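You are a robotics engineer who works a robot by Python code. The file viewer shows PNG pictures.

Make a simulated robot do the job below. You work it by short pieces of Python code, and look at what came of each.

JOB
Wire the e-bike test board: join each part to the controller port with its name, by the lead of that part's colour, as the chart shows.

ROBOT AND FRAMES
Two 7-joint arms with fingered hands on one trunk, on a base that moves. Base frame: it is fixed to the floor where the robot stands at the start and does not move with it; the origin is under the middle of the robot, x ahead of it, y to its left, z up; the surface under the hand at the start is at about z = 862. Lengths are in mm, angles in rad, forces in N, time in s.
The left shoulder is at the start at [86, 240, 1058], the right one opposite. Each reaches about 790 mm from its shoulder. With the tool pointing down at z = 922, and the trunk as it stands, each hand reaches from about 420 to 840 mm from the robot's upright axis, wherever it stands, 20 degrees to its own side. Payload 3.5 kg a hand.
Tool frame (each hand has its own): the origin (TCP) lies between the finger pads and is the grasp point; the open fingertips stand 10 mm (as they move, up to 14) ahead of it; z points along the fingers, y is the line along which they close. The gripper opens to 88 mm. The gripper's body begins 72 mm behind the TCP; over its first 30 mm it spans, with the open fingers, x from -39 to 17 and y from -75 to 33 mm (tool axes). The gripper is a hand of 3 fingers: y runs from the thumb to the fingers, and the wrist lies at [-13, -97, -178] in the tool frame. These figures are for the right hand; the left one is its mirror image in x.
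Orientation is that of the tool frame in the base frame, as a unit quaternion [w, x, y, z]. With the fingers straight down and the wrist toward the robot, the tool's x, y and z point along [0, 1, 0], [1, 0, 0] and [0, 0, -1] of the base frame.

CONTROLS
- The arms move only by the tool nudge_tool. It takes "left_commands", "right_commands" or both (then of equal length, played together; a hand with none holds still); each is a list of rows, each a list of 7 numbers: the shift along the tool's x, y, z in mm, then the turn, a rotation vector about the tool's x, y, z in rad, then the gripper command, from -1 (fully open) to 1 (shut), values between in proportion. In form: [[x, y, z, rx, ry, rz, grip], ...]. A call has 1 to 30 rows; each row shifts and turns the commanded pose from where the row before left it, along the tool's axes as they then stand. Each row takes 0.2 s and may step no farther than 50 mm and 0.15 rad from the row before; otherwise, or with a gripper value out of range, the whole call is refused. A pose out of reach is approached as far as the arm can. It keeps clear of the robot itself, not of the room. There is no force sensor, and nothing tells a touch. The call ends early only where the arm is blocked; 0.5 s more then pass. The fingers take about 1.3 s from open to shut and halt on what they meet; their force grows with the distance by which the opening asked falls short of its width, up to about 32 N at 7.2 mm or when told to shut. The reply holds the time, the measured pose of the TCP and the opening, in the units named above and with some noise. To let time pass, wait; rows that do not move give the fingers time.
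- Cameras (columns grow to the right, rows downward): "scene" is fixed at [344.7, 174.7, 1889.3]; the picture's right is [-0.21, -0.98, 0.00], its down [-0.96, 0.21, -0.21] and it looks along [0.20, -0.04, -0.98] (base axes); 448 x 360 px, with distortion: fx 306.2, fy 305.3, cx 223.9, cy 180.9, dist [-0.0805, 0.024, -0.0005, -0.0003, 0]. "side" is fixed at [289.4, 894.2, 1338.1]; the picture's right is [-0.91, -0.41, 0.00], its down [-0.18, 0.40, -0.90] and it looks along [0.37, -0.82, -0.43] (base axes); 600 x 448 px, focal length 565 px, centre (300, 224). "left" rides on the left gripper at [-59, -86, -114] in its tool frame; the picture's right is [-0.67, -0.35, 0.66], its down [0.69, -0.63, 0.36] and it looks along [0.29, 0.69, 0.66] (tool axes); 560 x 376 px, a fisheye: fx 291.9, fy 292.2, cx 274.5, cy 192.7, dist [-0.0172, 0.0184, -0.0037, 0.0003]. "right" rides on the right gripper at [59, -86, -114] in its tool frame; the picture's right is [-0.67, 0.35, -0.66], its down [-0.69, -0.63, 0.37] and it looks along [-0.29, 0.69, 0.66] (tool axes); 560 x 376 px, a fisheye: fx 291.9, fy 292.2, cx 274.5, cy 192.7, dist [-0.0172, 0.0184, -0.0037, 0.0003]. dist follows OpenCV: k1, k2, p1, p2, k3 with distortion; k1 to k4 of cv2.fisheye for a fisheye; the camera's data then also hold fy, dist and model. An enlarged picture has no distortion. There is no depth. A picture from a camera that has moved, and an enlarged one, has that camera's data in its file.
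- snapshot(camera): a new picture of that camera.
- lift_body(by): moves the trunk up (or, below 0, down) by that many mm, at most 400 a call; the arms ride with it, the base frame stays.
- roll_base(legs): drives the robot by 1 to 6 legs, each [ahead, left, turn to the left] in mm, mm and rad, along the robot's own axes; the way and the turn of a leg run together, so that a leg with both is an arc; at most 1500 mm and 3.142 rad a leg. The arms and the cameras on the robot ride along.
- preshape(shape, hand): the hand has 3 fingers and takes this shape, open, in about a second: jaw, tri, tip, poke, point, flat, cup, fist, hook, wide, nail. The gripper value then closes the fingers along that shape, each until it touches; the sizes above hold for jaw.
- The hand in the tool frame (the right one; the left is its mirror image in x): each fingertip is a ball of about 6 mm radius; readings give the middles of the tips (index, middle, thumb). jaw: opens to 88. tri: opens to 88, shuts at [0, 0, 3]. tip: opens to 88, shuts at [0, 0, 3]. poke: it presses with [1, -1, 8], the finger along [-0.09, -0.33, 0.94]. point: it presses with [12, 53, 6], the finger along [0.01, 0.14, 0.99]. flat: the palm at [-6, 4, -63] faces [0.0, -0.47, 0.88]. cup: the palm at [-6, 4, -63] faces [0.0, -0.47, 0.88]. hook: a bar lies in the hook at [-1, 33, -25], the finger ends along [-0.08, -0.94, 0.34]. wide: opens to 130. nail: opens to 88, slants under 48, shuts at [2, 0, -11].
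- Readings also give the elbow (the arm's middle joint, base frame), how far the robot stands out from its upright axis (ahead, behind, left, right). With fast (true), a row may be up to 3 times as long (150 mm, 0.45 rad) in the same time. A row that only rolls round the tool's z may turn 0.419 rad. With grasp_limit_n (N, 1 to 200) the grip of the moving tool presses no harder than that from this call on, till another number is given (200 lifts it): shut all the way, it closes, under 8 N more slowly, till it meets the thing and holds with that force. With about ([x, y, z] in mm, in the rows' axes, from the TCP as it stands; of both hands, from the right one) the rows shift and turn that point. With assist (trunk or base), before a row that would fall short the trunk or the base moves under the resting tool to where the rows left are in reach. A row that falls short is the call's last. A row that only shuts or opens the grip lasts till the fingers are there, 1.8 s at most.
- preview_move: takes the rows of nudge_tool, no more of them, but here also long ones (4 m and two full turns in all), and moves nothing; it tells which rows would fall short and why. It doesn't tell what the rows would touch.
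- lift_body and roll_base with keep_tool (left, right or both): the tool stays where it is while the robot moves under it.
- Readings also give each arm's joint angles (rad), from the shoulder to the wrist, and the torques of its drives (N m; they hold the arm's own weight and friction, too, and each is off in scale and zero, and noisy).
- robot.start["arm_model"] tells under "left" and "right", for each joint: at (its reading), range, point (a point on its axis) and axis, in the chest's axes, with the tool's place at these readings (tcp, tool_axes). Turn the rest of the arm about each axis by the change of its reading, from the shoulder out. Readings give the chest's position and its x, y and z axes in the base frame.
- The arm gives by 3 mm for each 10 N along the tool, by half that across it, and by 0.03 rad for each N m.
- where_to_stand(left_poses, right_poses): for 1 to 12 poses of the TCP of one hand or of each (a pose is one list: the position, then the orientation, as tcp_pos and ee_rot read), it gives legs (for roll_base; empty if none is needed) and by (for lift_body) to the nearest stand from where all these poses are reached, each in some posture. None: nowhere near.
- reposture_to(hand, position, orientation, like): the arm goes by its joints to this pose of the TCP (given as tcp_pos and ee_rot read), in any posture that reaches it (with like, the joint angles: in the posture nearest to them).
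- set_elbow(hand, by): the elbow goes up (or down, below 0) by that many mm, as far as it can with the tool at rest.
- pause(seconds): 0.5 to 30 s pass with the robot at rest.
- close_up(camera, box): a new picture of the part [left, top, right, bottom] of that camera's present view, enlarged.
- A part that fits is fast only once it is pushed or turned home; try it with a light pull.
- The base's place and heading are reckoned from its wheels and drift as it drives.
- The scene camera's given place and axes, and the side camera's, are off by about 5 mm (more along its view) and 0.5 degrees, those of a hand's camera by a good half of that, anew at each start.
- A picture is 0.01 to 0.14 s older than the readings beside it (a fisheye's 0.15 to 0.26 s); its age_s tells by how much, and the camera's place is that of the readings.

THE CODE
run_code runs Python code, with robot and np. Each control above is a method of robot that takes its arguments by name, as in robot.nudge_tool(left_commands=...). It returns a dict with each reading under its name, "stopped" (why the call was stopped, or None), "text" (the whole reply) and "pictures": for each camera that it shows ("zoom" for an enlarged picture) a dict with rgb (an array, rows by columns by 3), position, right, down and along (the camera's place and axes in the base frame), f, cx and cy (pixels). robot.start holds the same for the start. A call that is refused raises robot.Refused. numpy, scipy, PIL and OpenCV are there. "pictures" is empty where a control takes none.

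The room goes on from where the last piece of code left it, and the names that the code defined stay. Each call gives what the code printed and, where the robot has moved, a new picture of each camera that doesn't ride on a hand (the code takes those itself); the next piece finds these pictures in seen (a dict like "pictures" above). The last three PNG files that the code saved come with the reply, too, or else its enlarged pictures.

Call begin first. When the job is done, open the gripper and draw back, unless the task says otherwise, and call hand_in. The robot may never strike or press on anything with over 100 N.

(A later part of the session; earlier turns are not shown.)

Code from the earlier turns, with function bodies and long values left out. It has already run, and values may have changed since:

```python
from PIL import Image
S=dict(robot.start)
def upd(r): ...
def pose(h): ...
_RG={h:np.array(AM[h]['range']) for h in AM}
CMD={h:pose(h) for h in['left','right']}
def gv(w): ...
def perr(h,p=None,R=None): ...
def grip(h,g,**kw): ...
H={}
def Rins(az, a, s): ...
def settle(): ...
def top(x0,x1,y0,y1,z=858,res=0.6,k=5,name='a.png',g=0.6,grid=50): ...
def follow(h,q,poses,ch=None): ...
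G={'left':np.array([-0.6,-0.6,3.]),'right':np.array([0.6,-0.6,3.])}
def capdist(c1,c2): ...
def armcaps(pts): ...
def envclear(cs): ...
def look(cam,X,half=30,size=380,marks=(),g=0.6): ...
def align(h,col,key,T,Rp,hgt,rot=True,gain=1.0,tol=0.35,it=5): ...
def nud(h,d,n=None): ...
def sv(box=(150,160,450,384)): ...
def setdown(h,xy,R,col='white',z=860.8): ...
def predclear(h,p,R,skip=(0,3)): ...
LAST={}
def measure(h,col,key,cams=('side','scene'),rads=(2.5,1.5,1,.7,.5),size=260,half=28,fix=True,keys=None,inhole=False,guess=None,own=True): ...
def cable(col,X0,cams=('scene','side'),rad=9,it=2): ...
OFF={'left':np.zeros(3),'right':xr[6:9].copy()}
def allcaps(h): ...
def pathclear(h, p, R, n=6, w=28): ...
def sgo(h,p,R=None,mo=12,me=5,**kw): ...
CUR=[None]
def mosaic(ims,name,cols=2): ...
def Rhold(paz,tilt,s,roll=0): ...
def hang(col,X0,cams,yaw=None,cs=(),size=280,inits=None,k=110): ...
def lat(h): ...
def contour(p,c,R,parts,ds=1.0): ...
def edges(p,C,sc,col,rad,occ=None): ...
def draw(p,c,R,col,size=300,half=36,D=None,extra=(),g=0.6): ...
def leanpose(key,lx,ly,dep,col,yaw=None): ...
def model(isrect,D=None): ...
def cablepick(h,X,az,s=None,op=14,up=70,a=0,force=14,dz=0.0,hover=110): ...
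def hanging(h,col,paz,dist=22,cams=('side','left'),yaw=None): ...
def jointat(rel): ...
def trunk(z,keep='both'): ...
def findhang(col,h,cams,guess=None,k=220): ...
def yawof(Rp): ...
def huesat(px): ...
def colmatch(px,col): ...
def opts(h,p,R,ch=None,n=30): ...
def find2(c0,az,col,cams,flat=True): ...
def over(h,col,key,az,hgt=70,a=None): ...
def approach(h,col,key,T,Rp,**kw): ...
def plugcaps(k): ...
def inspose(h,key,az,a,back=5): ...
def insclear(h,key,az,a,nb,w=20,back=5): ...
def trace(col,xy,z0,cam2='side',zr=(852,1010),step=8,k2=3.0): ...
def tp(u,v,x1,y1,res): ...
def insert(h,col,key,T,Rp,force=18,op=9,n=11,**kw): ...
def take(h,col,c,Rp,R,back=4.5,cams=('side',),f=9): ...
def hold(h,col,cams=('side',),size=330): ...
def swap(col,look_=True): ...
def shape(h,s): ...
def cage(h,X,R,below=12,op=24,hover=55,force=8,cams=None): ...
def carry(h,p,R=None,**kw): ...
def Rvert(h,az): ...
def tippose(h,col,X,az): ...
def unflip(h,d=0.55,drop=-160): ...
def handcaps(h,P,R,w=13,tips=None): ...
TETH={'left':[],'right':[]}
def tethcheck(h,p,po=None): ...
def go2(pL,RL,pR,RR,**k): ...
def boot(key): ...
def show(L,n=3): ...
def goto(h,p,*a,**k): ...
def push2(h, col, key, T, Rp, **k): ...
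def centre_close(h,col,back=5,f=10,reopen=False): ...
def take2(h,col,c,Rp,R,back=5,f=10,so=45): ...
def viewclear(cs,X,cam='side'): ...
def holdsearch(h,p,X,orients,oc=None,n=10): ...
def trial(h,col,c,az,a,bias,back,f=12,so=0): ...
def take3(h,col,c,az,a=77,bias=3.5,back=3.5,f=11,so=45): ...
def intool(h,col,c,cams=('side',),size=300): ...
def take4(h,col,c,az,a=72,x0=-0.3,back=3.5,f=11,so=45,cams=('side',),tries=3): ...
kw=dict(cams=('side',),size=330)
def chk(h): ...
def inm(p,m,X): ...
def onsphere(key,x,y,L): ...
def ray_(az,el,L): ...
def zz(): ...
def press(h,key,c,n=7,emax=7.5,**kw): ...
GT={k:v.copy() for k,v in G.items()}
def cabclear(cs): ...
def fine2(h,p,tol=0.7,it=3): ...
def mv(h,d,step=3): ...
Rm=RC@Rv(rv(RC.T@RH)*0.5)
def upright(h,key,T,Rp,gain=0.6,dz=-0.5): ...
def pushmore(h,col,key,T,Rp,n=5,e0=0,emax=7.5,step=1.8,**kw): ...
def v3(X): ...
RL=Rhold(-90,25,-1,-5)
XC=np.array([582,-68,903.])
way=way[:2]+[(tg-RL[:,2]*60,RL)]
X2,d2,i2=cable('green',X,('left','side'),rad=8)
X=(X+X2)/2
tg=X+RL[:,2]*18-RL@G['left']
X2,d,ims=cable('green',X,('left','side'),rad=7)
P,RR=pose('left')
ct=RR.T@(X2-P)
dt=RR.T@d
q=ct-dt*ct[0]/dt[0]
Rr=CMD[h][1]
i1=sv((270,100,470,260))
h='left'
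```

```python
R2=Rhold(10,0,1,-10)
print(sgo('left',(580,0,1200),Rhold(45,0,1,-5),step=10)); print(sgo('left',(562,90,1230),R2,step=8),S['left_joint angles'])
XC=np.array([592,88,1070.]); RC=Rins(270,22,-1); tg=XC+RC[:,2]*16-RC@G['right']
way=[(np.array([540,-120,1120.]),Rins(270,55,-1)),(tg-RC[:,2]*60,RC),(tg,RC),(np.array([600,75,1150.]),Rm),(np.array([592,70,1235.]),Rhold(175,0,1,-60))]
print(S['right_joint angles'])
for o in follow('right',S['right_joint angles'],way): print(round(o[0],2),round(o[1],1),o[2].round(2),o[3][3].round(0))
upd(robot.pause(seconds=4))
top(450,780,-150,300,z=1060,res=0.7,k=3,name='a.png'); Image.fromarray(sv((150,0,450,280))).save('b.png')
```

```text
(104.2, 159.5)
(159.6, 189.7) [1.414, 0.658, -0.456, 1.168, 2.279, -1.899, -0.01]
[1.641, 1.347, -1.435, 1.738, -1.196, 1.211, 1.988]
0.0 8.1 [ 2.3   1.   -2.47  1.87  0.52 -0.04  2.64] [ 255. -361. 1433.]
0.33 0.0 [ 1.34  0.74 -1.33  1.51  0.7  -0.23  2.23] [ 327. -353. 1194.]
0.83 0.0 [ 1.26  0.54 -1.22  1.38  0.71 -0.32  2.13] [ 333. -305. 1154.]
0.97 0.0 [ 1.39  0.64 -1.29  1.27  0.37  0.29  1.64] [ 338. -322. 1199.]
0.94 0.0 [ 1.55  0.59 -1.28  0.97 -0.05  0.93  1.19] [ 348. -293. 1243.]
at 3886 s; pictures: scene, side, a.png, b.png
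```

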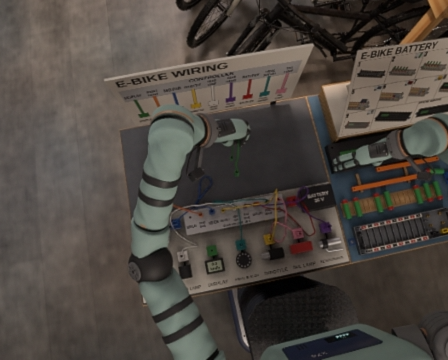

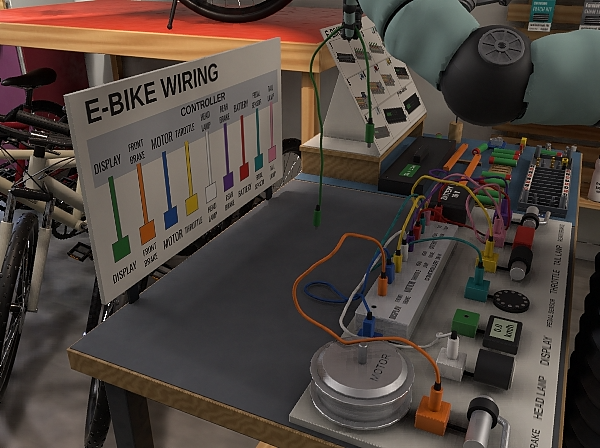

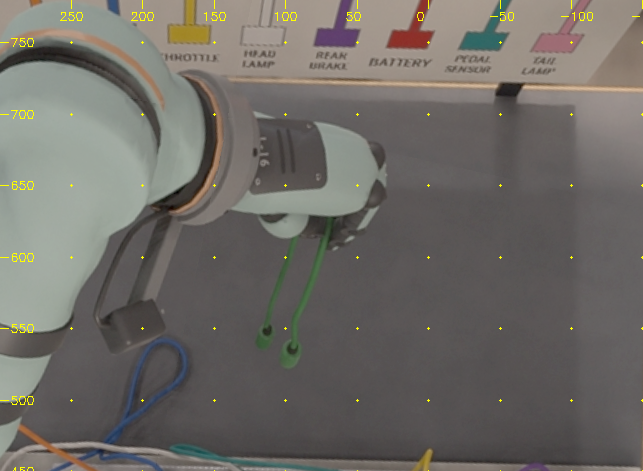

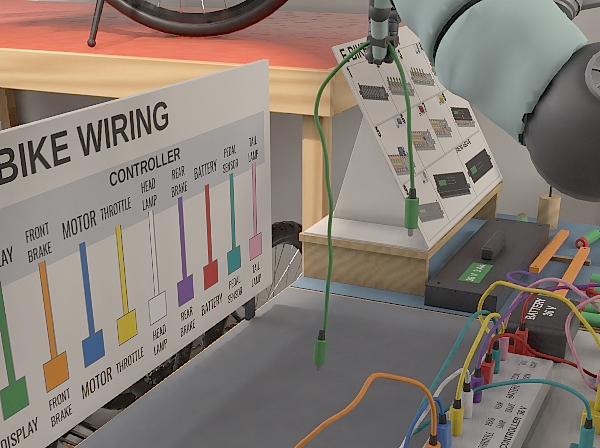

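```python
cX,_,i1=hang('green',(527,96,1085),('scene','side')); cY,_,i2=hang('green',(580,107,960),('scene','side')); mosaic(i1+i2,'a.png',4)
RH=Rhold(175,0,1,-60)
XC=np.array([cY[0]+10,cY[1]-5,cY[2]+26+140]); tg=XC+RC[:,2]*16-RC@G['right']; print(XC)
way=[(np.array([540,-120,1150.]),RH),(np.array([575,-50,1130.]),Rm),(tg-RC[:,2]*60,RC),(tg,RC)]
for o in follow('right',S['right_joint angles'],way): print(round(o[0],2),round(o[1],1),o[2].round(2),o[3][3].round(0))
print(capdist(handcaps('right',tg,RC,46)+armcaps(o[3]),allcaps('left')))
```

```text
hang [ 524.7   99.3 1091.1] lean [-0.2 -0.6] yaw 180.0 ['66/98', '122/148'] []
hang [613.6  74.5 918.3] lean [0.6 5.1] yaw 180.0 ['6/102', '132/140'] []
[ 623.59   69.46 1084.27]
0.82 0.0 [ 1.06  0.97 -0.92  1.31 -0.4   1.17  1.15] [ 270. -434. 1166.]
1.03 0.0 [ 1.14  0.93 -1.1   1.48 -0.04  0.43  1.88] [ 286. -417. 1173.]
0.66 0.0 [ 1.51  0.75 -1.55  1.37  0.66 -0.03  2.34] [ 335. -343. 1237.]
0.74 0.0 [ 1.43  0.58 -1.44  1.26  0.75 -0.12  2.19] [ 344. -300. 1202.]
72.99609219682574
at 3892 s; pictures: a.png
```

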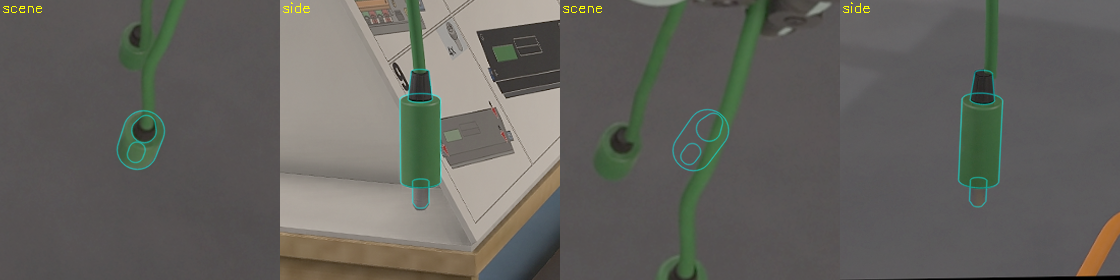

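```python
XC=np.array([603,90,1095.]); tg=XC+RC[:,2]*16-RC@G['right']; grip('right',gv(42))
for p,R_ in way[:2]+[(tg-RC[:,2]*65,RC)]: print(sgo('right',p,R_),S['right_joint angles'],S['right_elbow'])
upd(robot.pause(seconds=8))
cY,_,i2=hang('green',(597,92,932),('scene','side'))
XC=np.array([cY[0]+6,cY[1],cY[2]+26+140])
X,d,ims=cable('green',XC,('right','side'),rad=16); mosaic(i2+ims+[look('side',XC,130,300)],'a.png',5)
```

```text
(177.4, 7.0) [1.04, 0.974, -0.883, 1.328, -0.417, 1.161, 1.175] [265.8, -435.4, 1165.3]
(130.4, 7.3) [1.129, 0.934, -1.075, 1.494, -0.082, 0.424, 1.922] [284.4, -418.3, 1172.2]
(97.8, 46.9) [1.506, 0.782, -1.494, 1.504, 0.496, -0.162, 2.564] [331.8, -348.3, 1242.7]
hang [595.3  98.6 929.3] lean [0.3 1. ] yaw 0.0 ['58/99', '100/140'] []
cable [ 601.5   97.4 1095.1] [ 0.25 -0.07  0.97] cond [1.2  0.75]
at 3913 s; pictures: scene, side, a.png
```

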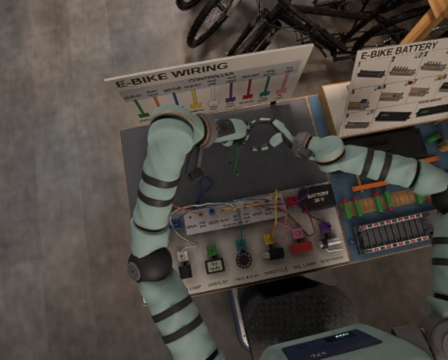

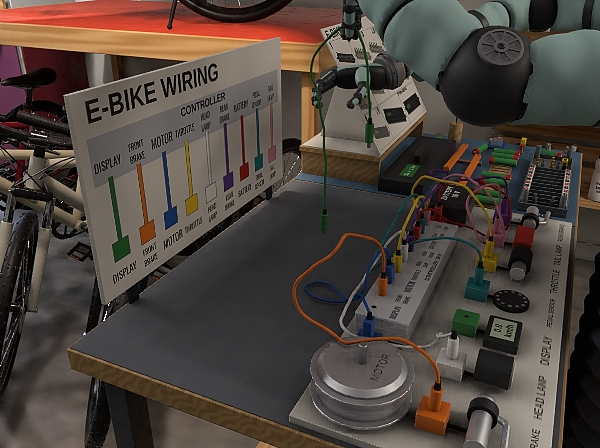

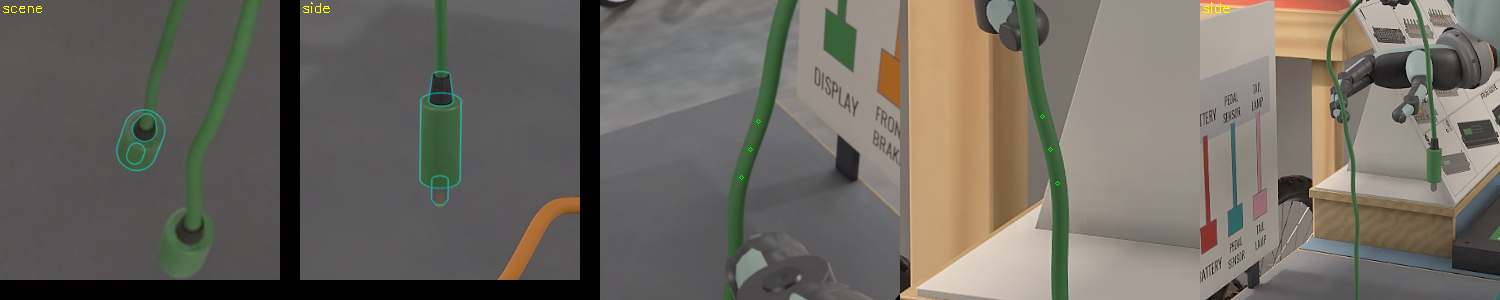

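```python
tg=X+RC[:,2]*19-RC@G['right']-OFF['right']; print(pathclear('right',tg,RC)); goto('right',tg,RC,step=8,quiet=True); settle(); upd(robot.pause(seconds=0.8))
i1=[look('right',X,40,300),look('side',X,40,300)]
X2,d,ims=cable('green',X,('right','side')); P,RR=pose('right'); ct=RR.T@(X2-P-OFF['right']); dt=RR.T@d; q=ct-dt*ct[0]/dt[0]; print('cable in tool at x=0',q.round(1),dt.round(2))
if q[2]<-8 and abs(q[1])<14:
    grip('right',1,grasp_limit_n=8); upd(robot.pause(seconds=0.8)); print('w',S['left_grip_width'],S['right_grip_width'])
mosaic(i1+[look('right',X,40,300),look('side',X,40,300)],'a.png',4)
wR=[(np.array([605,78,1165.]),Rm),(np.array([598,70,1250.]),RH)]
wL=[(np.array([535,165,1215.]),Rhold(10,0,1,-25)),(np.array([545,160,1160.]),Rhold(10,0,1,-25))]
oR=follow('right',S['right_joint angles'],wR); oL=follow('left',S['left_joint angles'],wL)
for a,b,(pR,RR_),(pL,RL_) in zip(oR,oL,wR,wL):
    cr=handcaps('right',pR,RR_,5)+armcaps(a[3]); cl=handcaps('left',pL,RL_,46)+armcaps(b[3])
    print(round(a[0],2),round(a[1],1),a[2].round(2),a[3][3].round(0),'|',round(b[0],2),round(b[1],1),b[2].round(2),b[3][3].round(0),round(capdist(cr,cl),1),round(np.linalg.norm(pR-pL)))
print(np.linalg.norm(pose('left')[0]-pose('right')[0]))
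```

```text
(55.5, 120.0)
cable [ 600.8   96.4 1095.3] [ 0.28 -0.06  0.96] cond [1.05 0.95]
cable in tool at x=0 [  0.    1.  -18.4] [ 0.87  0.28 -0.41]
w 0.1 0.0
0.67 0.0 [ 1.39  0.63 -1.23  1.25  0.13  0.28  1.87] [ 339. -317. 1199.] | 0.47 0.0 [ 1.1   0.77 -0.18  1.37  2.39 -1.83 -0.13] [ 298.  392. 1164.] 80.7 122
0.88 0.0 [ 1.53  0.56 -1.15  0.92 -0.24  0.96  1.3 ] [ 349. -284. 1237.] | 0.52 0.0 [ 1.    0.68 -0.14  1.36  2.29 -1.83 -0.22] [ 293.  379. 1127.] 65.4 138
144.71889994053987
at 3921 s; pictures: scene, side, a.png
```

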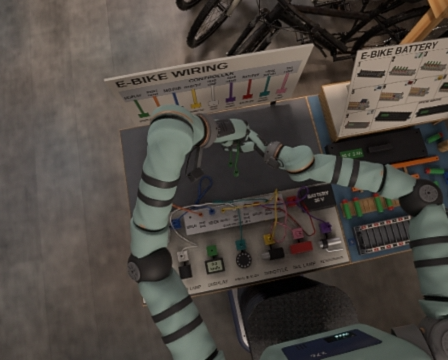

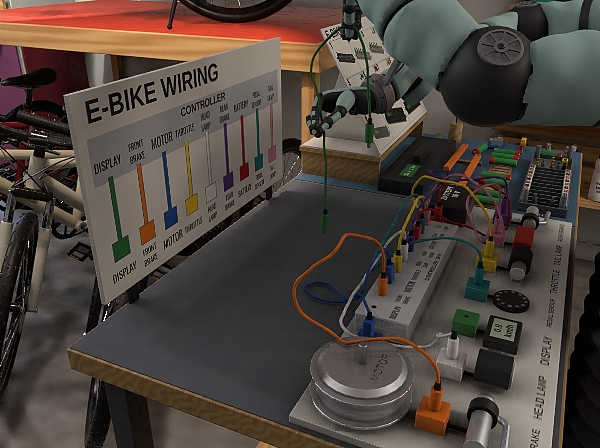

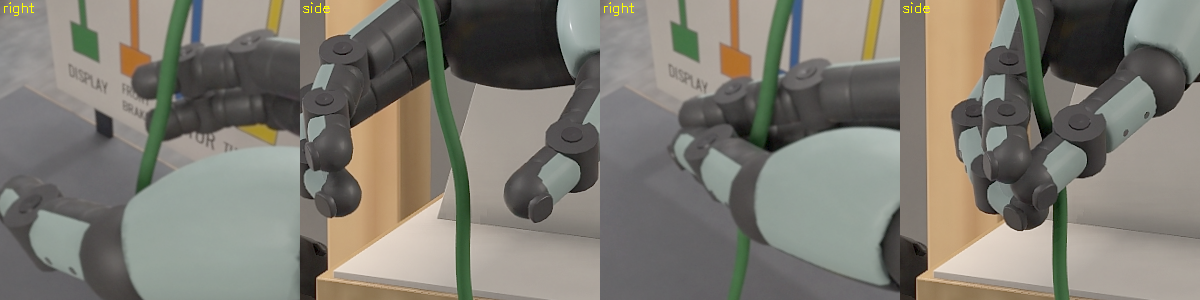

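```python
TETH['left']=[('other',155)]; TETH['right']=[('other',155)]
for (pL,RL_),(pR,RR_) in zip(wL,wR):
    go2(pL,RL_,pR,RR_,step=8,astep=0.06); upd(robot.pause(seconds=0.7)); print(S['right_joint angles'])
go2((558,150,1170),Rhold(10,0,1,-15),(598,70,1275),RH,step=6); i0=look('scene',pose('left')[0],110,400)
TETH['left']=[]; TETH['right']=[]
grip('left',gv(30)); upd(robot.pause(seconds=0.7)); grip('left',-1); upd(robot.pause(seconds=1.5))
X=pose('left')[0]; mosaic([i0,look('left',X,70,400),look('scene',X,90,400),look('right',X,120,400)],'a.png',4)
```

```text
go2 63 103 0.1 0.0 [4.4 2.2]
[1.36, 0.627, -1.176, 1.267, -0.021, 0.264, 2.0]
go2 60 96 0.1 0.0 [3.6 3.4]
[1.484, 0.539, -1.018, 0.935, -0.412, 0.958, 1.391]
go2 61 110 0.1 0.0 [2.6 1.8]
at 3944 s; pictures: scene, side, a.png
```

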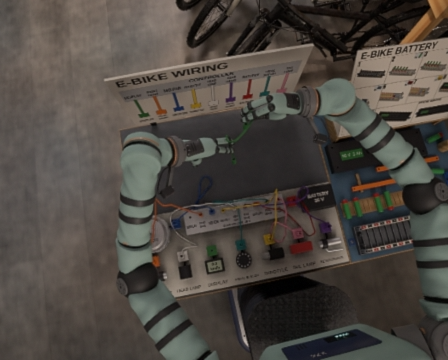

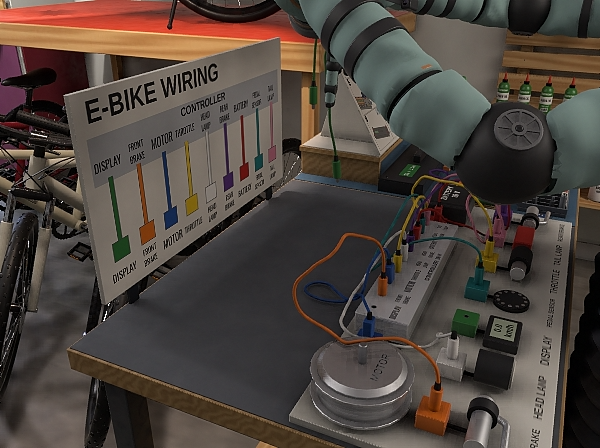

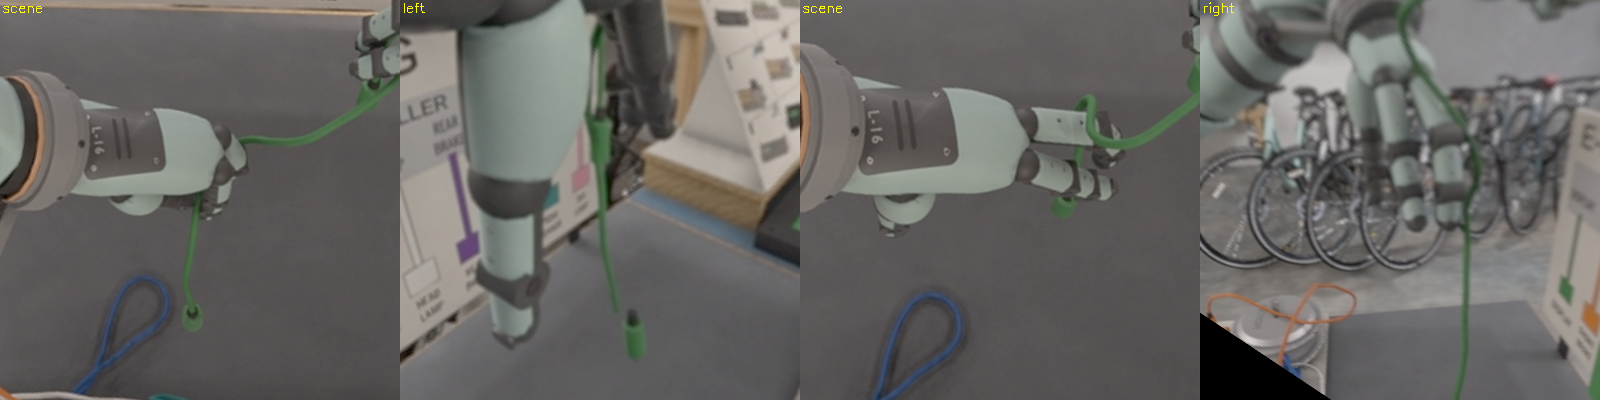

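```python
h='left'
sgo('left',(515,160,1165),step=6); sgo('left',(480,260,1180),step=10)
trunk(1285); print(S['left_joint angles'],S['right_joint angles'],pose('right')[0])
sgo('right',(580,120,1298),RH,step=4)
for az in (30,45,60):
    RT=Rins(az+180,70,-1); R_=Rins(az+180,78,-1); p=H['p_green']+[0,0,15]
    os_=follow(h,S[h+'_joint angles'],[(np.array([470,200,1100.]),RT),(np.array([540,110,1010.]),RT),(np.array([420,190,1060.]),R_),(p+[0,0,80],R_),(p,R_)])
    print(az,[round(o[0],2) for o in os_],os_[-1][2].round(2),os_[-1][3][3].round(0),round(envclear((handcaps('left',p,R_,26)+armcaps(os_[-1][3]))[6:]),1))
    for pR in [(430,200,1170),(420,230,1170)]:
        o=follow('right',S['right_joint angles'],[(np.array(pR,float),RH)])[0]; print('  ',pR,round(o[0],2),round(capdist(handcaps('right',np.array(pR,float),RH,3)+armcaps(o[3]),handcaps('left',p+[0,0,40],R_,10)+armcaps(os_[-1][3])),1),np.linalg.norm(pR-p))
upd(robot.pause(seconds=3)); Image.fromarray(sv((200,0,500,300))).save('a.png')
```

```text
trunk z 1279.7
[0.784, 0.97, -0.166, 1.532, 2.478, -1.901, -0.232] [1.424, 0.476, -1.031, 0.833, -0.412, 1.035, 1.295] [ 597.8   69.4 1275.7]
30 [np.float64(0.44), np.float64(0.52), np.float64(0.34), np.float64(0.16), np.float64(0.22)] [-0.02  0.8  -0.39  2.17  1.12 -1.21 -0.12] [  34.  450. 1061.] 7.2
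   (430, 200, 1170) 0.76 124.8 285.31235523591823
   (420, 230, 1170) 0.68 108.5 282.32830596163484
45 [np.float64(0.38), np.float64(0.46), np.float64(0.27), np.float64(0.1), np.float64(0.15)] [ 0.03  0.89 -0.54  2.23  0.82 -1.18  0.36] [  46.  465. 1077.] 7.2
   (430, 200, 1170) 0.76 129.2 285.31235523591823
   (420, 230, 1170) 0.68 115.0 282.32830596163484
60 [np.float64(0.36), np.float64(0.45), np.float64(0.23), np.float64(0.05), np.float64(0.11)] [ 0.16  0.97 -0.76  2.28  0.61 -1.31  0.92] [  78.  476. 1097.] 7.2
   (430, 200, 1170) 0.76 131.3 285.31235523591823
   (420, 230, 1170) 0.68 114.7 282.32830596163484
at 3962 s; pictures: scene, side, a.png
```

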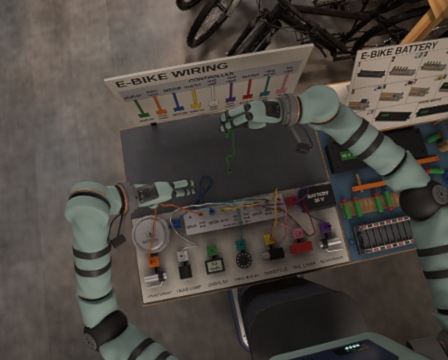

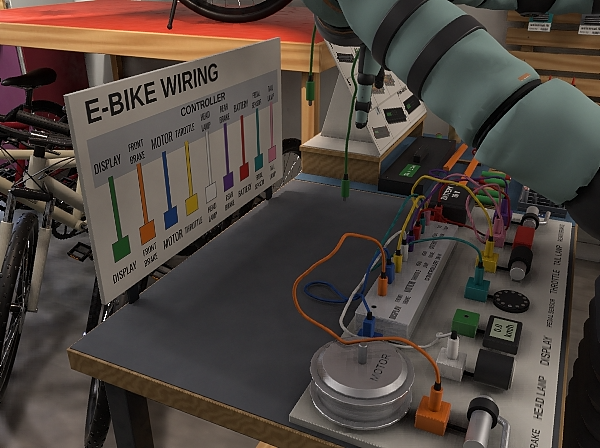

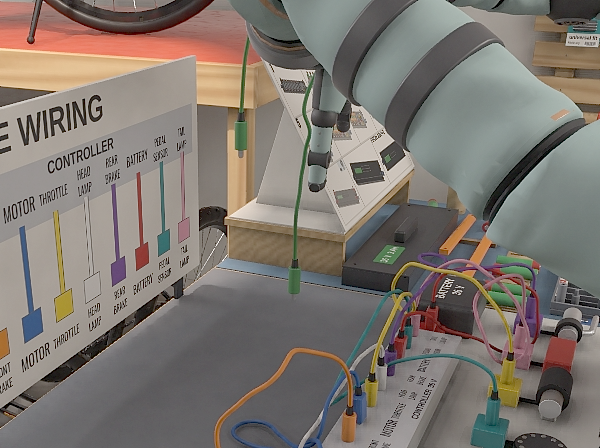

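```python
RT=Rins(230,70,-1); grip(h,gv(26)); print(sgo(h,(470,200,1110),RT),S[h+'_joint angles']); upd(robot.pause(seconds=6))
cX,_,i1=hang('green',(555,108,1000),('scene','side','left')); cY,_,i2=hang('green',(615,115,1145),('scene','side')); mosaic(i1+i2,'b.png',5)
print(sgo(h,(470,80,1095),RT)); print(sgo(h,cX+[-45,-55,35],RT))
ims=take4(h,'green',cX,230,a=70,so=40,x0=-0.3); mosaic(ims,'a.png',4); chk(h); print(np.linalg.norm(pose('left')[0]-pose('right')[0]))
```

```text
(130.9, 154.0) [0.74, 0.911, -0.494, 2.152, 1.37, -1.806, 0.759]
hang [ 555.1  108.  1000.9] lean [ 0.1 -0.3] yaw 180.0 ['68/98', '98/141', '101/132'] [array([ 0.6, -0.9,  1.1])]
hang [ 618.5  107.9 1147.5] lean [ 0.1 -0. ] yaw 0.0 ['77/103', '130/151'] []
(100.2, 140.0)
(90.0, 105.9)
(91.0, 101.1)
hang [ 555.7  106.2 1000.6] lean [-0.1 -0.2] yaw 0.0 ['91/141', '109/134'] [array([-0.5, -2.4, -1. ])]
 in tool [-2.1  3.5  6.2] at tips [-0.9  3.5  3. ]
x0 -0.3 y [11.5  4.7 -8.6] w 6.1
hang [ 555.5  106.  1000.4] lean [ 0.  -1.3] yaw 0.0 ['100/141', '102/134'] [array([ 0. , -3. , -0.4])]
 in tool [-3.3  1.3  6.2] at tips [-2.   1.3  3. ]
hang [ 555.   107.4 1001.1] lean [-0.2 -1.6] yaw 0.0 ['98/141', '59/137'] [array([-0.3, -0.7, -0.5])]
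 in tool [1.8 0.  6.7] at tips [ 3.2 -0.   3. ]
x0 -2.8 y [ 2.6  8.2 -9.8] w 5.8
hang [ 555.3  106.9 1000.8] lean [ 0.2 -1.3] yaw 0.0 ['99/141', '73/138'] [array([ 0.4, -1.8,  0.1])]
 in tool [2.6 2.  7.6] at tips [4.4 1.9 3. ]
hang [ 555.6  105.8 1000.3] lean [ 0.3 -1.3] yaw 180.0 ['92/141', '106/134'] [array([-0.3, -2.1, -0.6])]
 in tool [-1.3  1.7  7. ] at tips [0.2 1.6 3. ]
x0 -0.3 y [  5.1   6.5 -12.1] w 3.0
hold [ 554.6  109.7 1000.2] a=78 side=-2 lat [ 1.6  4.8 -2.3] tips along [-3.4 -4.1] radial [12.3 11.2] opp 106 w 3.0 ['51/134', '75/144'] sh [-0.1 -0.1 -0.1]
w 3.0 [  5.1   5.8 -12.1]
292.89650049121445
at 4034 s; pictures: scene, side, b.png, a.png
```

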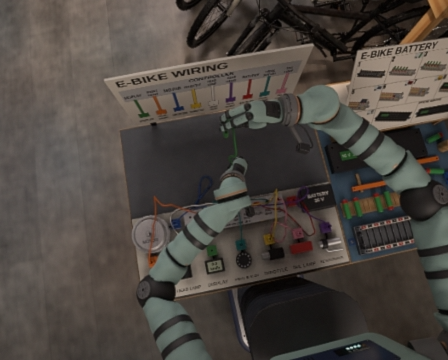

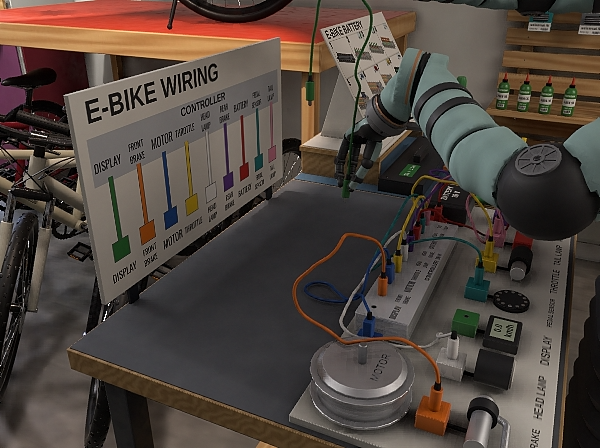

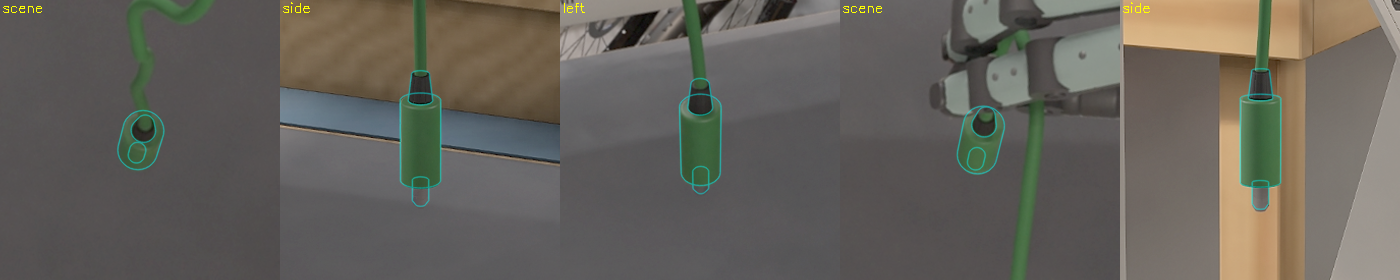

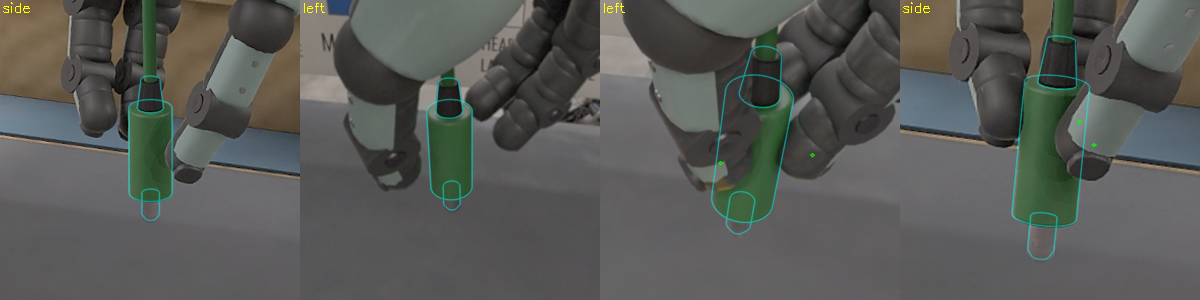

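```python
key='p_green'; col='green'; CUR[0]=key; TETH['left']=[('other',296)]; TETH['right']=[('other',296)]
print(S[h+'_fingertips'])
pL,RL=tippose(h,col,(520,170,1020),45); go2(pL,RL,(550,175,1325),RH,step=8); chk(h)
pL,RL=tippose(h,col,(400,205,1005),35); go2(pL,RL,(455,215,1290),RH,step=8); chk(h); print(S[h+'_joint angles'])
ims=hold(h,col,size=330)
for dz in (0,50):
    ch=None
    pL,RL=tippose(h,col,H[key]+[0,0,30],32); o=follow(h,S[h+'_joint angles'],[(pL,RL)])[0]; print(round(o[0],2),o[2].round(2))
mosaic(ims,'a.png',2); print(_RG['left'])
```

```text
[[-8.6, 5.1, 2.7], [7.0, 5.8, 4.1], [-1.0, -12.1, 2.9]]
go2 104 114 2.8 0.0 [1.7 3.1]
w 2.8 [  3.5   5.8 -10.8]
go2 102 80 4.6 0.0 [2.6 1.4]
w 4.6 [  5.    5.6 -11.1]
[0.456, 1.119, -0.52, 2.269, 1.354, -1.271, 0.363]
hold [ 400.9  205.6 1029.7] a=82 side=-3 lat [ 3.1  6.1 -4.6] tips along [-5.1 -7.5] radial [13.9  8.7] opp 100 w 4.6 ['33/130', '95/144'] sh [ 1.  -0.7  1.4]
0.23 [ 0.13  1.09 -0.53  2.26  1.18 -1.02  0.1 ]
0.23 [ 0.13  1.09 -0.53  2.26  1.18 -1.02  0.1 ]
[[-1.15  2.97]
 [-0.4   2.57]
 [-2.57  2.57]
 [ 0.03  2.51]
 [-2.86  2.86]
 [-2.86  2.86]
 [-3.    3.  ]]
at 4044 s; pictures: scene, side, a.png
```

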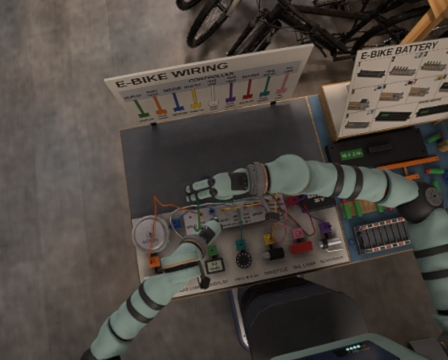

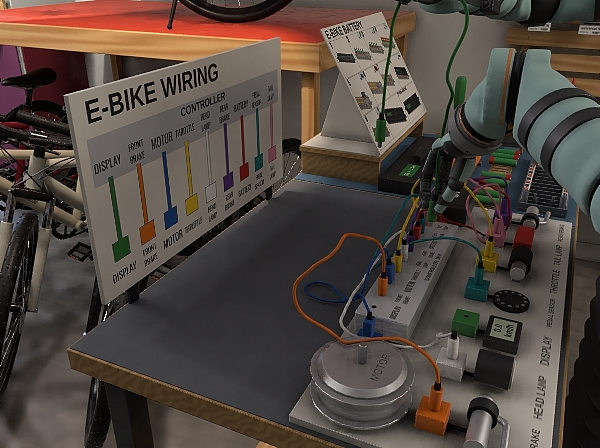

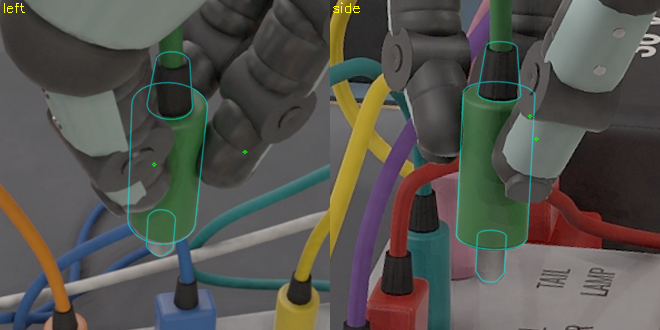

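```python
pL,RL=tippose(h,col,H[key]+[0,0,60],32); go2(pL,RL,(425,215,1225),RH,step=8); chk(h)
pL,RL=tippose(h,col,H[key]+[0,0,20],32); go2(pL,RL,(415,212,1180),RH,step=6); chk(h); settle(); print(S[h+'_joint angles'],S[h+'_elbow'])
T,Rp,ims=measure(h,col,key,**kw); T,Rp,ims=measure(h,col,key,**kw); X=H[key]+[0,0,3]
mosaic(ims+[look('scene',H[key]+[0,0,20],40,330),look('side',H[key]+[60,0,100],140,330)],'a.png',4)
```

```text
go2 107 71 4.7 0.0 [1.7 1.8]
w 4.7 [  4.1   6.6 -11.2]
go2 116 35 3.5 0.0 [2.4 1.5]
w 3.5 [  2.9   5.6 -11.1]
[0.119, 1.075, -0.546, 2.255, 1.15, -1.016, 0.108] [68.4, 495.0, 1129.7]
tip [-1.6  0.  21.9] lean [-0.4  2.9] 28/132 103/146 a=83 ct [ 4.8 -2.2  6.4] sh [-0.6 -0.5 -0.2][2] w 4.1 err [-2.1 -1.   0.2] tq 7.1
tip [-1.6 -0.1 21.9] lean [-0.4  2.9] 26/132 106/146 a=83 ct [ 4.8 -2.   6.4] sh [-0.6 -0.5 -0.2][2] w 4.1 err [-2.1 -1.   0.2] tq 7.1
at 4051 s; pictures: scene, side, a.png
```

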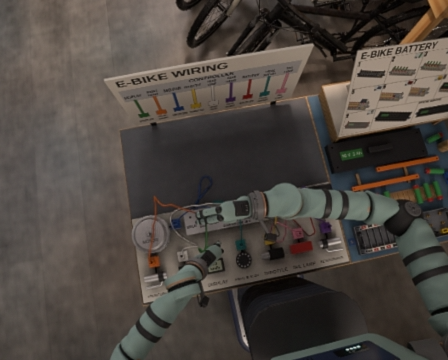

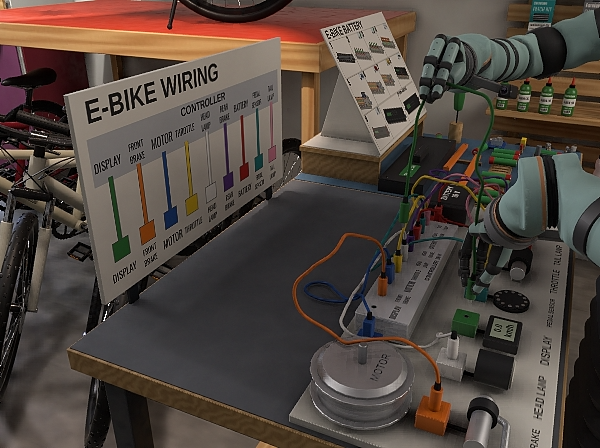

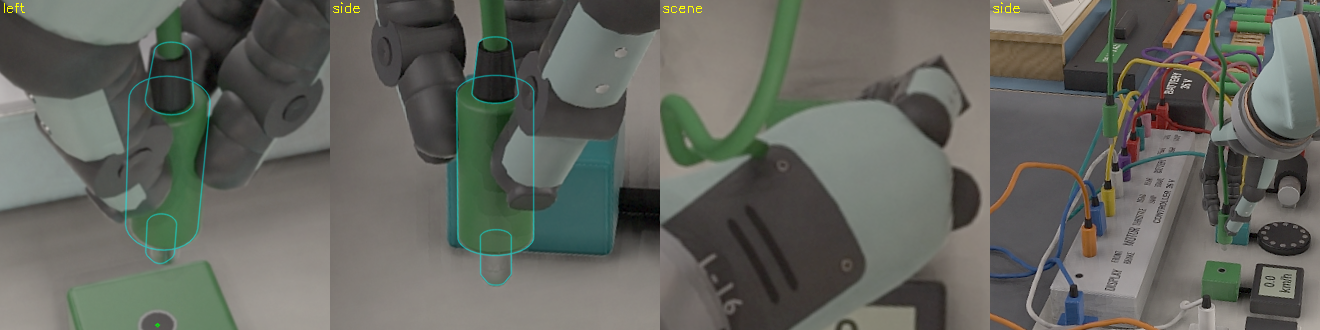

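```python
align(h,col,key,T,Rp,6,it=3); chk(h); T,Rp,ims=measure(h,col,key,**kw)
mosaic(ims+[look('left',X,14,330),look('side',X,14,330)],'a.png',4); print(S[h+'_fingertips'])
```

```text
w 3.5 [  4.5   5.6 -10.6]
tip [-1.2 -0.7  4.2] lean [1.2 0.1] 47/132 82/144 a=84 ct [ 1.4 -2.5  6.7] sh [-0.3 -0.2 -0.5][1] w 3.5 err [1.2 0.4 1.1] tq 6.5
[[-7.2, 4.5, 2.9], [7.6, 5.6, 3.3], [1.2, -10.6, 2.2]]
at 4055 s; pictures: scene, side, a.png
```

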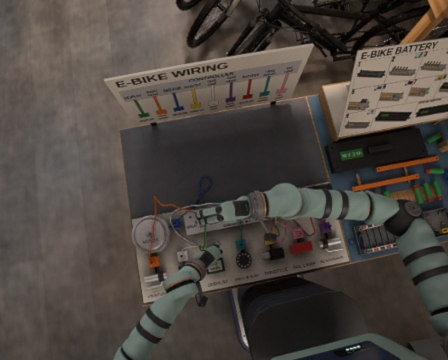

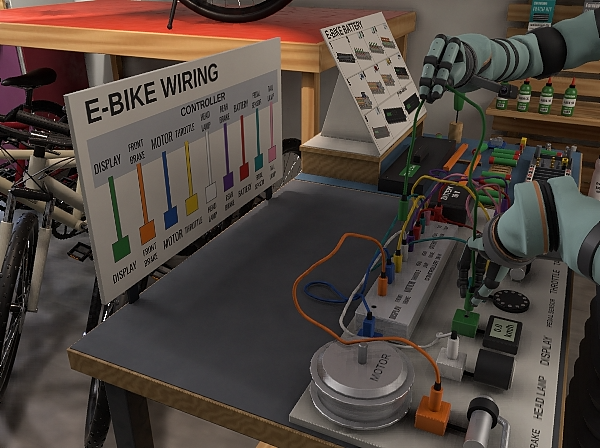

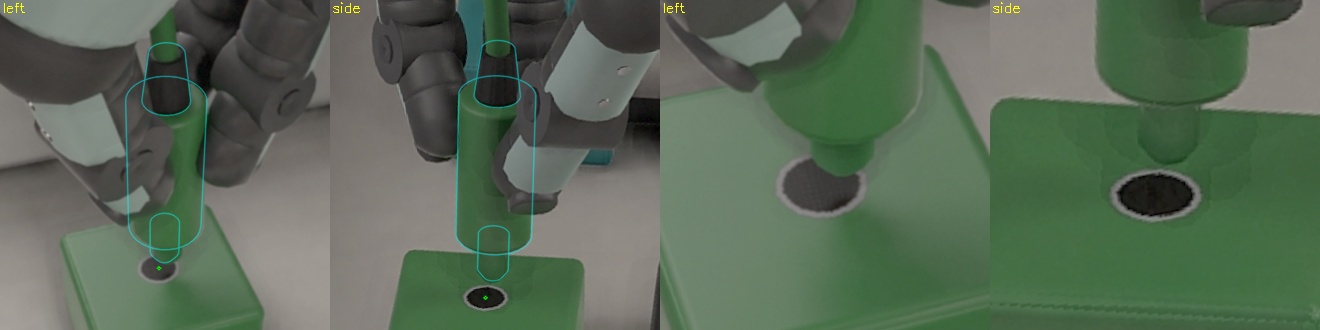

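```python
nud(h,[0.9,1.4,-1.8]); chk(h); T,Rp,ims=measure(h,col,key,**kw)
mosaic(ims+[look('left',X,14,330),look('side',X,14,330)],'a.png',4)
```

```text
w 3.8 [  4.5   5.6 -11.2]
tip [0.2 0.5 2.2] lean [1.4 0.1] 45/132 74/144 a=84 ct [ 1.4 -2.2  6.8] sh [-0.2 -0.3 -0.4][1] w 3.8 err [1.5 0.6 0.8] tq 6.4
at 4057 s; pictures: scene, side, a.png
```

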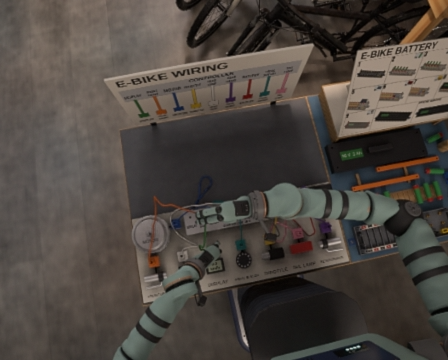

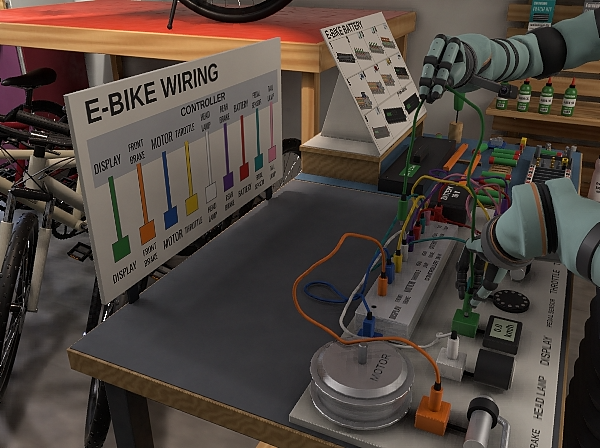

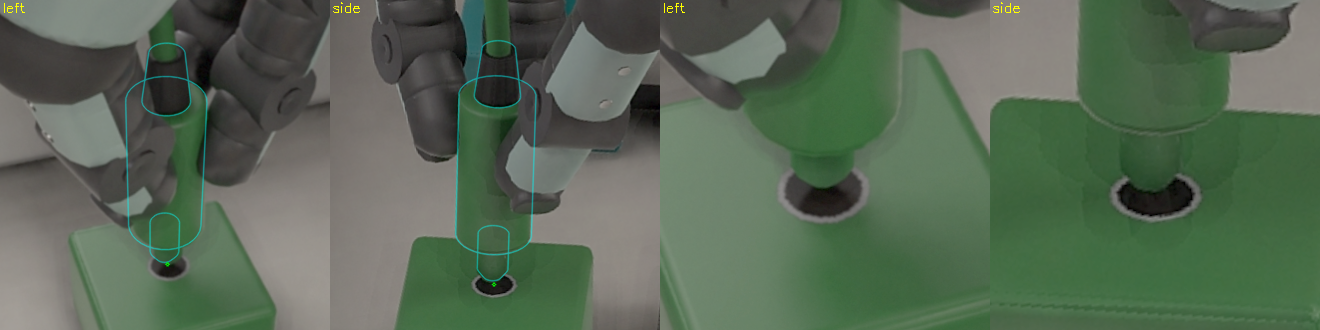

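```python
e0=perr(h)[0][2]; c=LAST['c']; nud(h,[-0.35,0,-2.0]); nud(h,[0,0,-2.0]); chk(h); i1=[look('left',X,14,330),look('side',X,14,330)]
T,Rp,ims=measure(h,col,key,guess=(c-[0.3,0,3.6],Rp),fix=False,**kw)
if H[key][2]-T[2]>0.8 and np.linalg.norm((T-H[key])[:2])<1.3:
    grip(h,1,grasp_limit_n=12); T,Rp,ims=pushmore(h,col,key,T,Rp,n=7,e0=e0,emax=7,**kw)
mosaic(i1+ims+[look('left',X,14,330),look('side',X,14,330)],'a.png',3)
```

```text
w 3.7 [  4.5   5.6 -11.2]
tip [-0.4  0.7 -0.8] lean [2.1 0.6] 44/130 68/144 a=85 ct [ 0.8 -3.1  7.5] sh [ 0.8 -0.   0.6][] w 3.7 err [ 0.7 -0.1  1.7] tq 5.6
at 4059 s; pictures: scene, side, a.png
```

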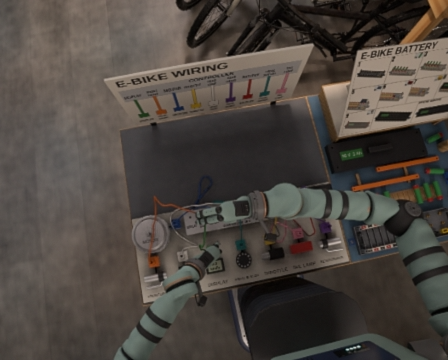

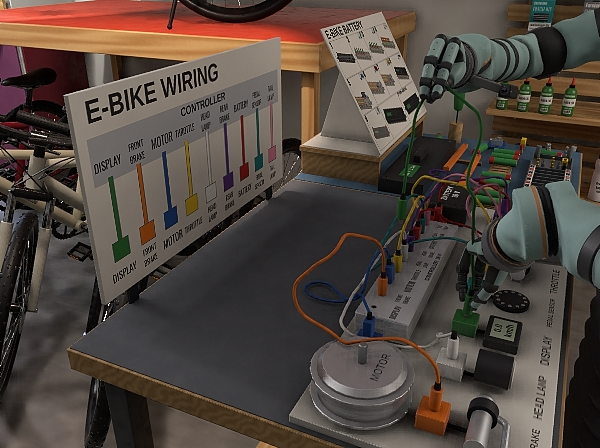

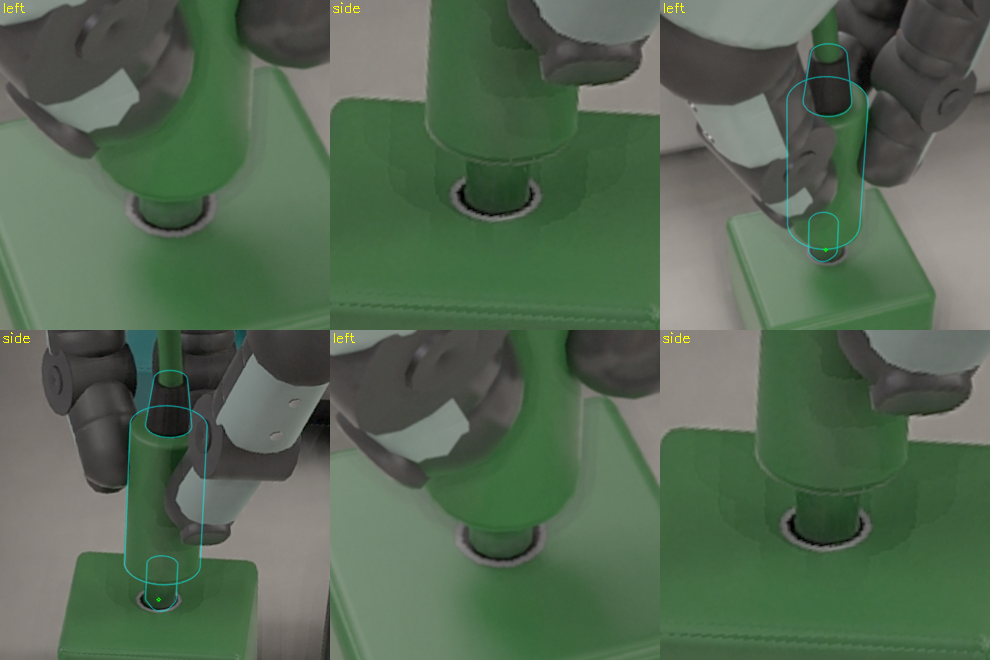

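```python
grip(h,1,grasp_limit_n=12); T,Rp,ims=pushmore(h,col,key,T,Rp,n=8,e0=e0,emax=7,**kw)
mosaic(ims+[look('left',X,14,330),look('side',X,14,330)],'a.png',4)
```

```text
tip [-0.1 -0.  -2.3] lean [2.  0.2] 38/130 51/144 a=85 ct [ 0.6 -1.3  6.8] sh [ 0.2 -0.1 -0. ][] w 3.8 err [0.4 0.8 1.8] tq 5.4
    [  4.5   7.6 -11.2]
tip [-0.1 -0.  -3.3] lean [1.  0.1] 37/132 50/144 a=84 ct [ 0.6 -2.4  6.9] sh [-0.   0.2 -0.4][] w 4.1 err [ 1.1 -0.4  3.1] tq 4.8
    [  4.5   7.2 -11.9]
tip [-0.1  0.  -3.7] lean [1.3 0.2] 35/132 57/144 a=84 ct [ 1.8 -1.4  4.9] sh [-0.8  0.1 -1.2][] w 4.1 err [ 0.2 -0.2  3.1] tq 4.1
    [  4.2   6.9 -11.5]
tip [-0.2  0.2 -5.7] lean [-0.7  2.9] 35/134 65/145 a=84 ct [ 2.9 -2.3  6.9] sh [-0.7 -0.5 -0.8][] w 4.2 err [-0.3 -1.9  4.5] tq 3.2
    [  3.7   6.2 -10.5]
tip [-0.1 -0.1 -5.1] lean [-0.2 -0.9] 32/133 63/142 a=82 ct [ 2.8 -1.5  5.7] sh [-0.7 -0.3 -0.9][] w 4.8 err [-0.4 -0.9  5.7] tq 3.1
    [  4.8   5.  -10.6]
tip [-0.5  0.1 -7.2] lean [-4.4  0.8] 31/137 63/143 a=79 ct [ 2.6 -1.   6.3] sh [ 0.2 -0.7  0.3][] w 5.8 err [-0.2 -0.2  4.7] tq 4.2
    [ 2.1  7.3 -9.6]
tip [-0.5  0.3 -9.1] lean [-3.   1.9] 29/136 67/144 a=81 ct [3.8 0.3 5.5] sh [-0.2 -0.4 -0.2][] w 3.6 err [-0.7 -0.5  3. ] tq 3.1
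    [ -0.2   9.7 -10.3]
at 4073 s; pictures: scene, side, a.png
```

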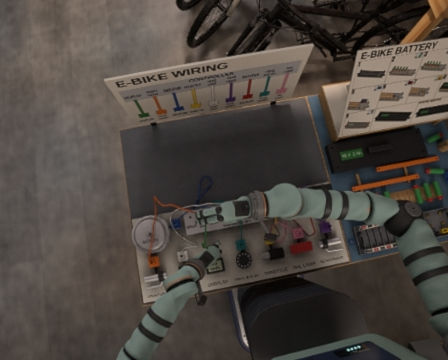

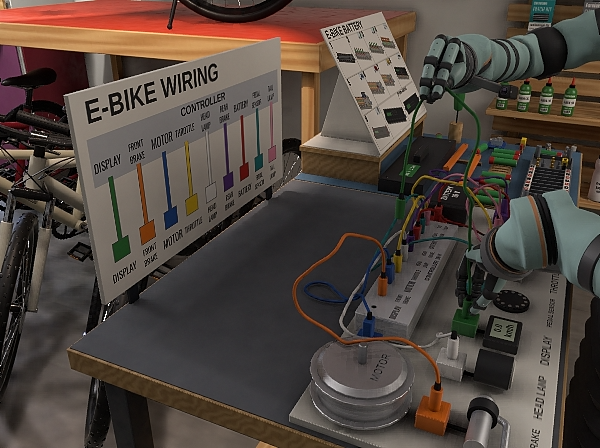

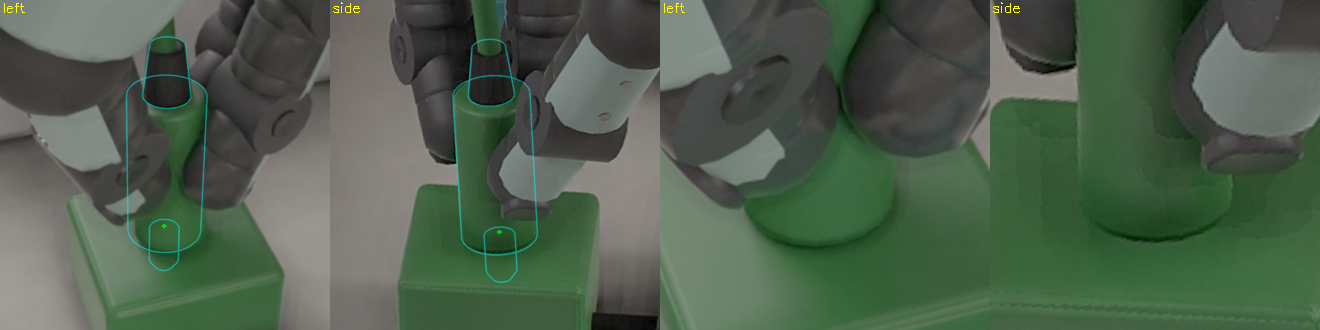

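```python
nud(h,[0,0,2.0]); grip(h,gv(14)); grip(h,gv(24)); settle()
c=H[key]+[0,0,14.0]; c,Rp,ct,q,ims=intool(h,col,c); RR=pose(h)[1]
w=RR@np.array([q[0]-1.0,q[1]-0.3,0]); w[2]=0; print(w); nud(h,w+[0,0,1.0]); upd(robot.pause(seconds=0.7))
c,Rp,ct,q,i2=intool(h,col,c); print(c-H[key])
if abs(q[0]-1)<1.8 and abs(q[1]-0.5)<3:
    grip(h,1,grasp_limit_n=5); upd(robot.pause(seconds=1)); grip(h,1,grasp_limit_n=12); settle(); print(S[h+'_fingertips'],S[h+'_grip_width'])
mosaic(ims+i2+[look('left',c,25,300),look('side',c,25,300)],'a.png',6)
```

```text
hang [339.3 214.5 898.3] lean [-1.3 -0.8] yaw 180.0 ['89/143', '50/134'] [array([-0.3, -1. ,  0. ])]
 in tool [ 3.8 -1.   5.2] at tips [ 4.1 -0.7  3. ]
[2.05 2.55 0.  ]
hang [339.2 213.1 897.8] lean [-1.4 -2.1] yaw 180.0 ['73/143', '76/132'] [array([-1. , -0.9, -0.7])]
 in tool [-1.7  0.8  8.5] at tips [-0.8  1.3  3. ]
[ 0.35 -1.44 12.72]
[[-7.7, 7.7, 2.6], [7.0, 6.9, 3.1], [0.6, -10.1, 1.7]] 5.4
at 4090 s; pictures: scene, side, a.png
```

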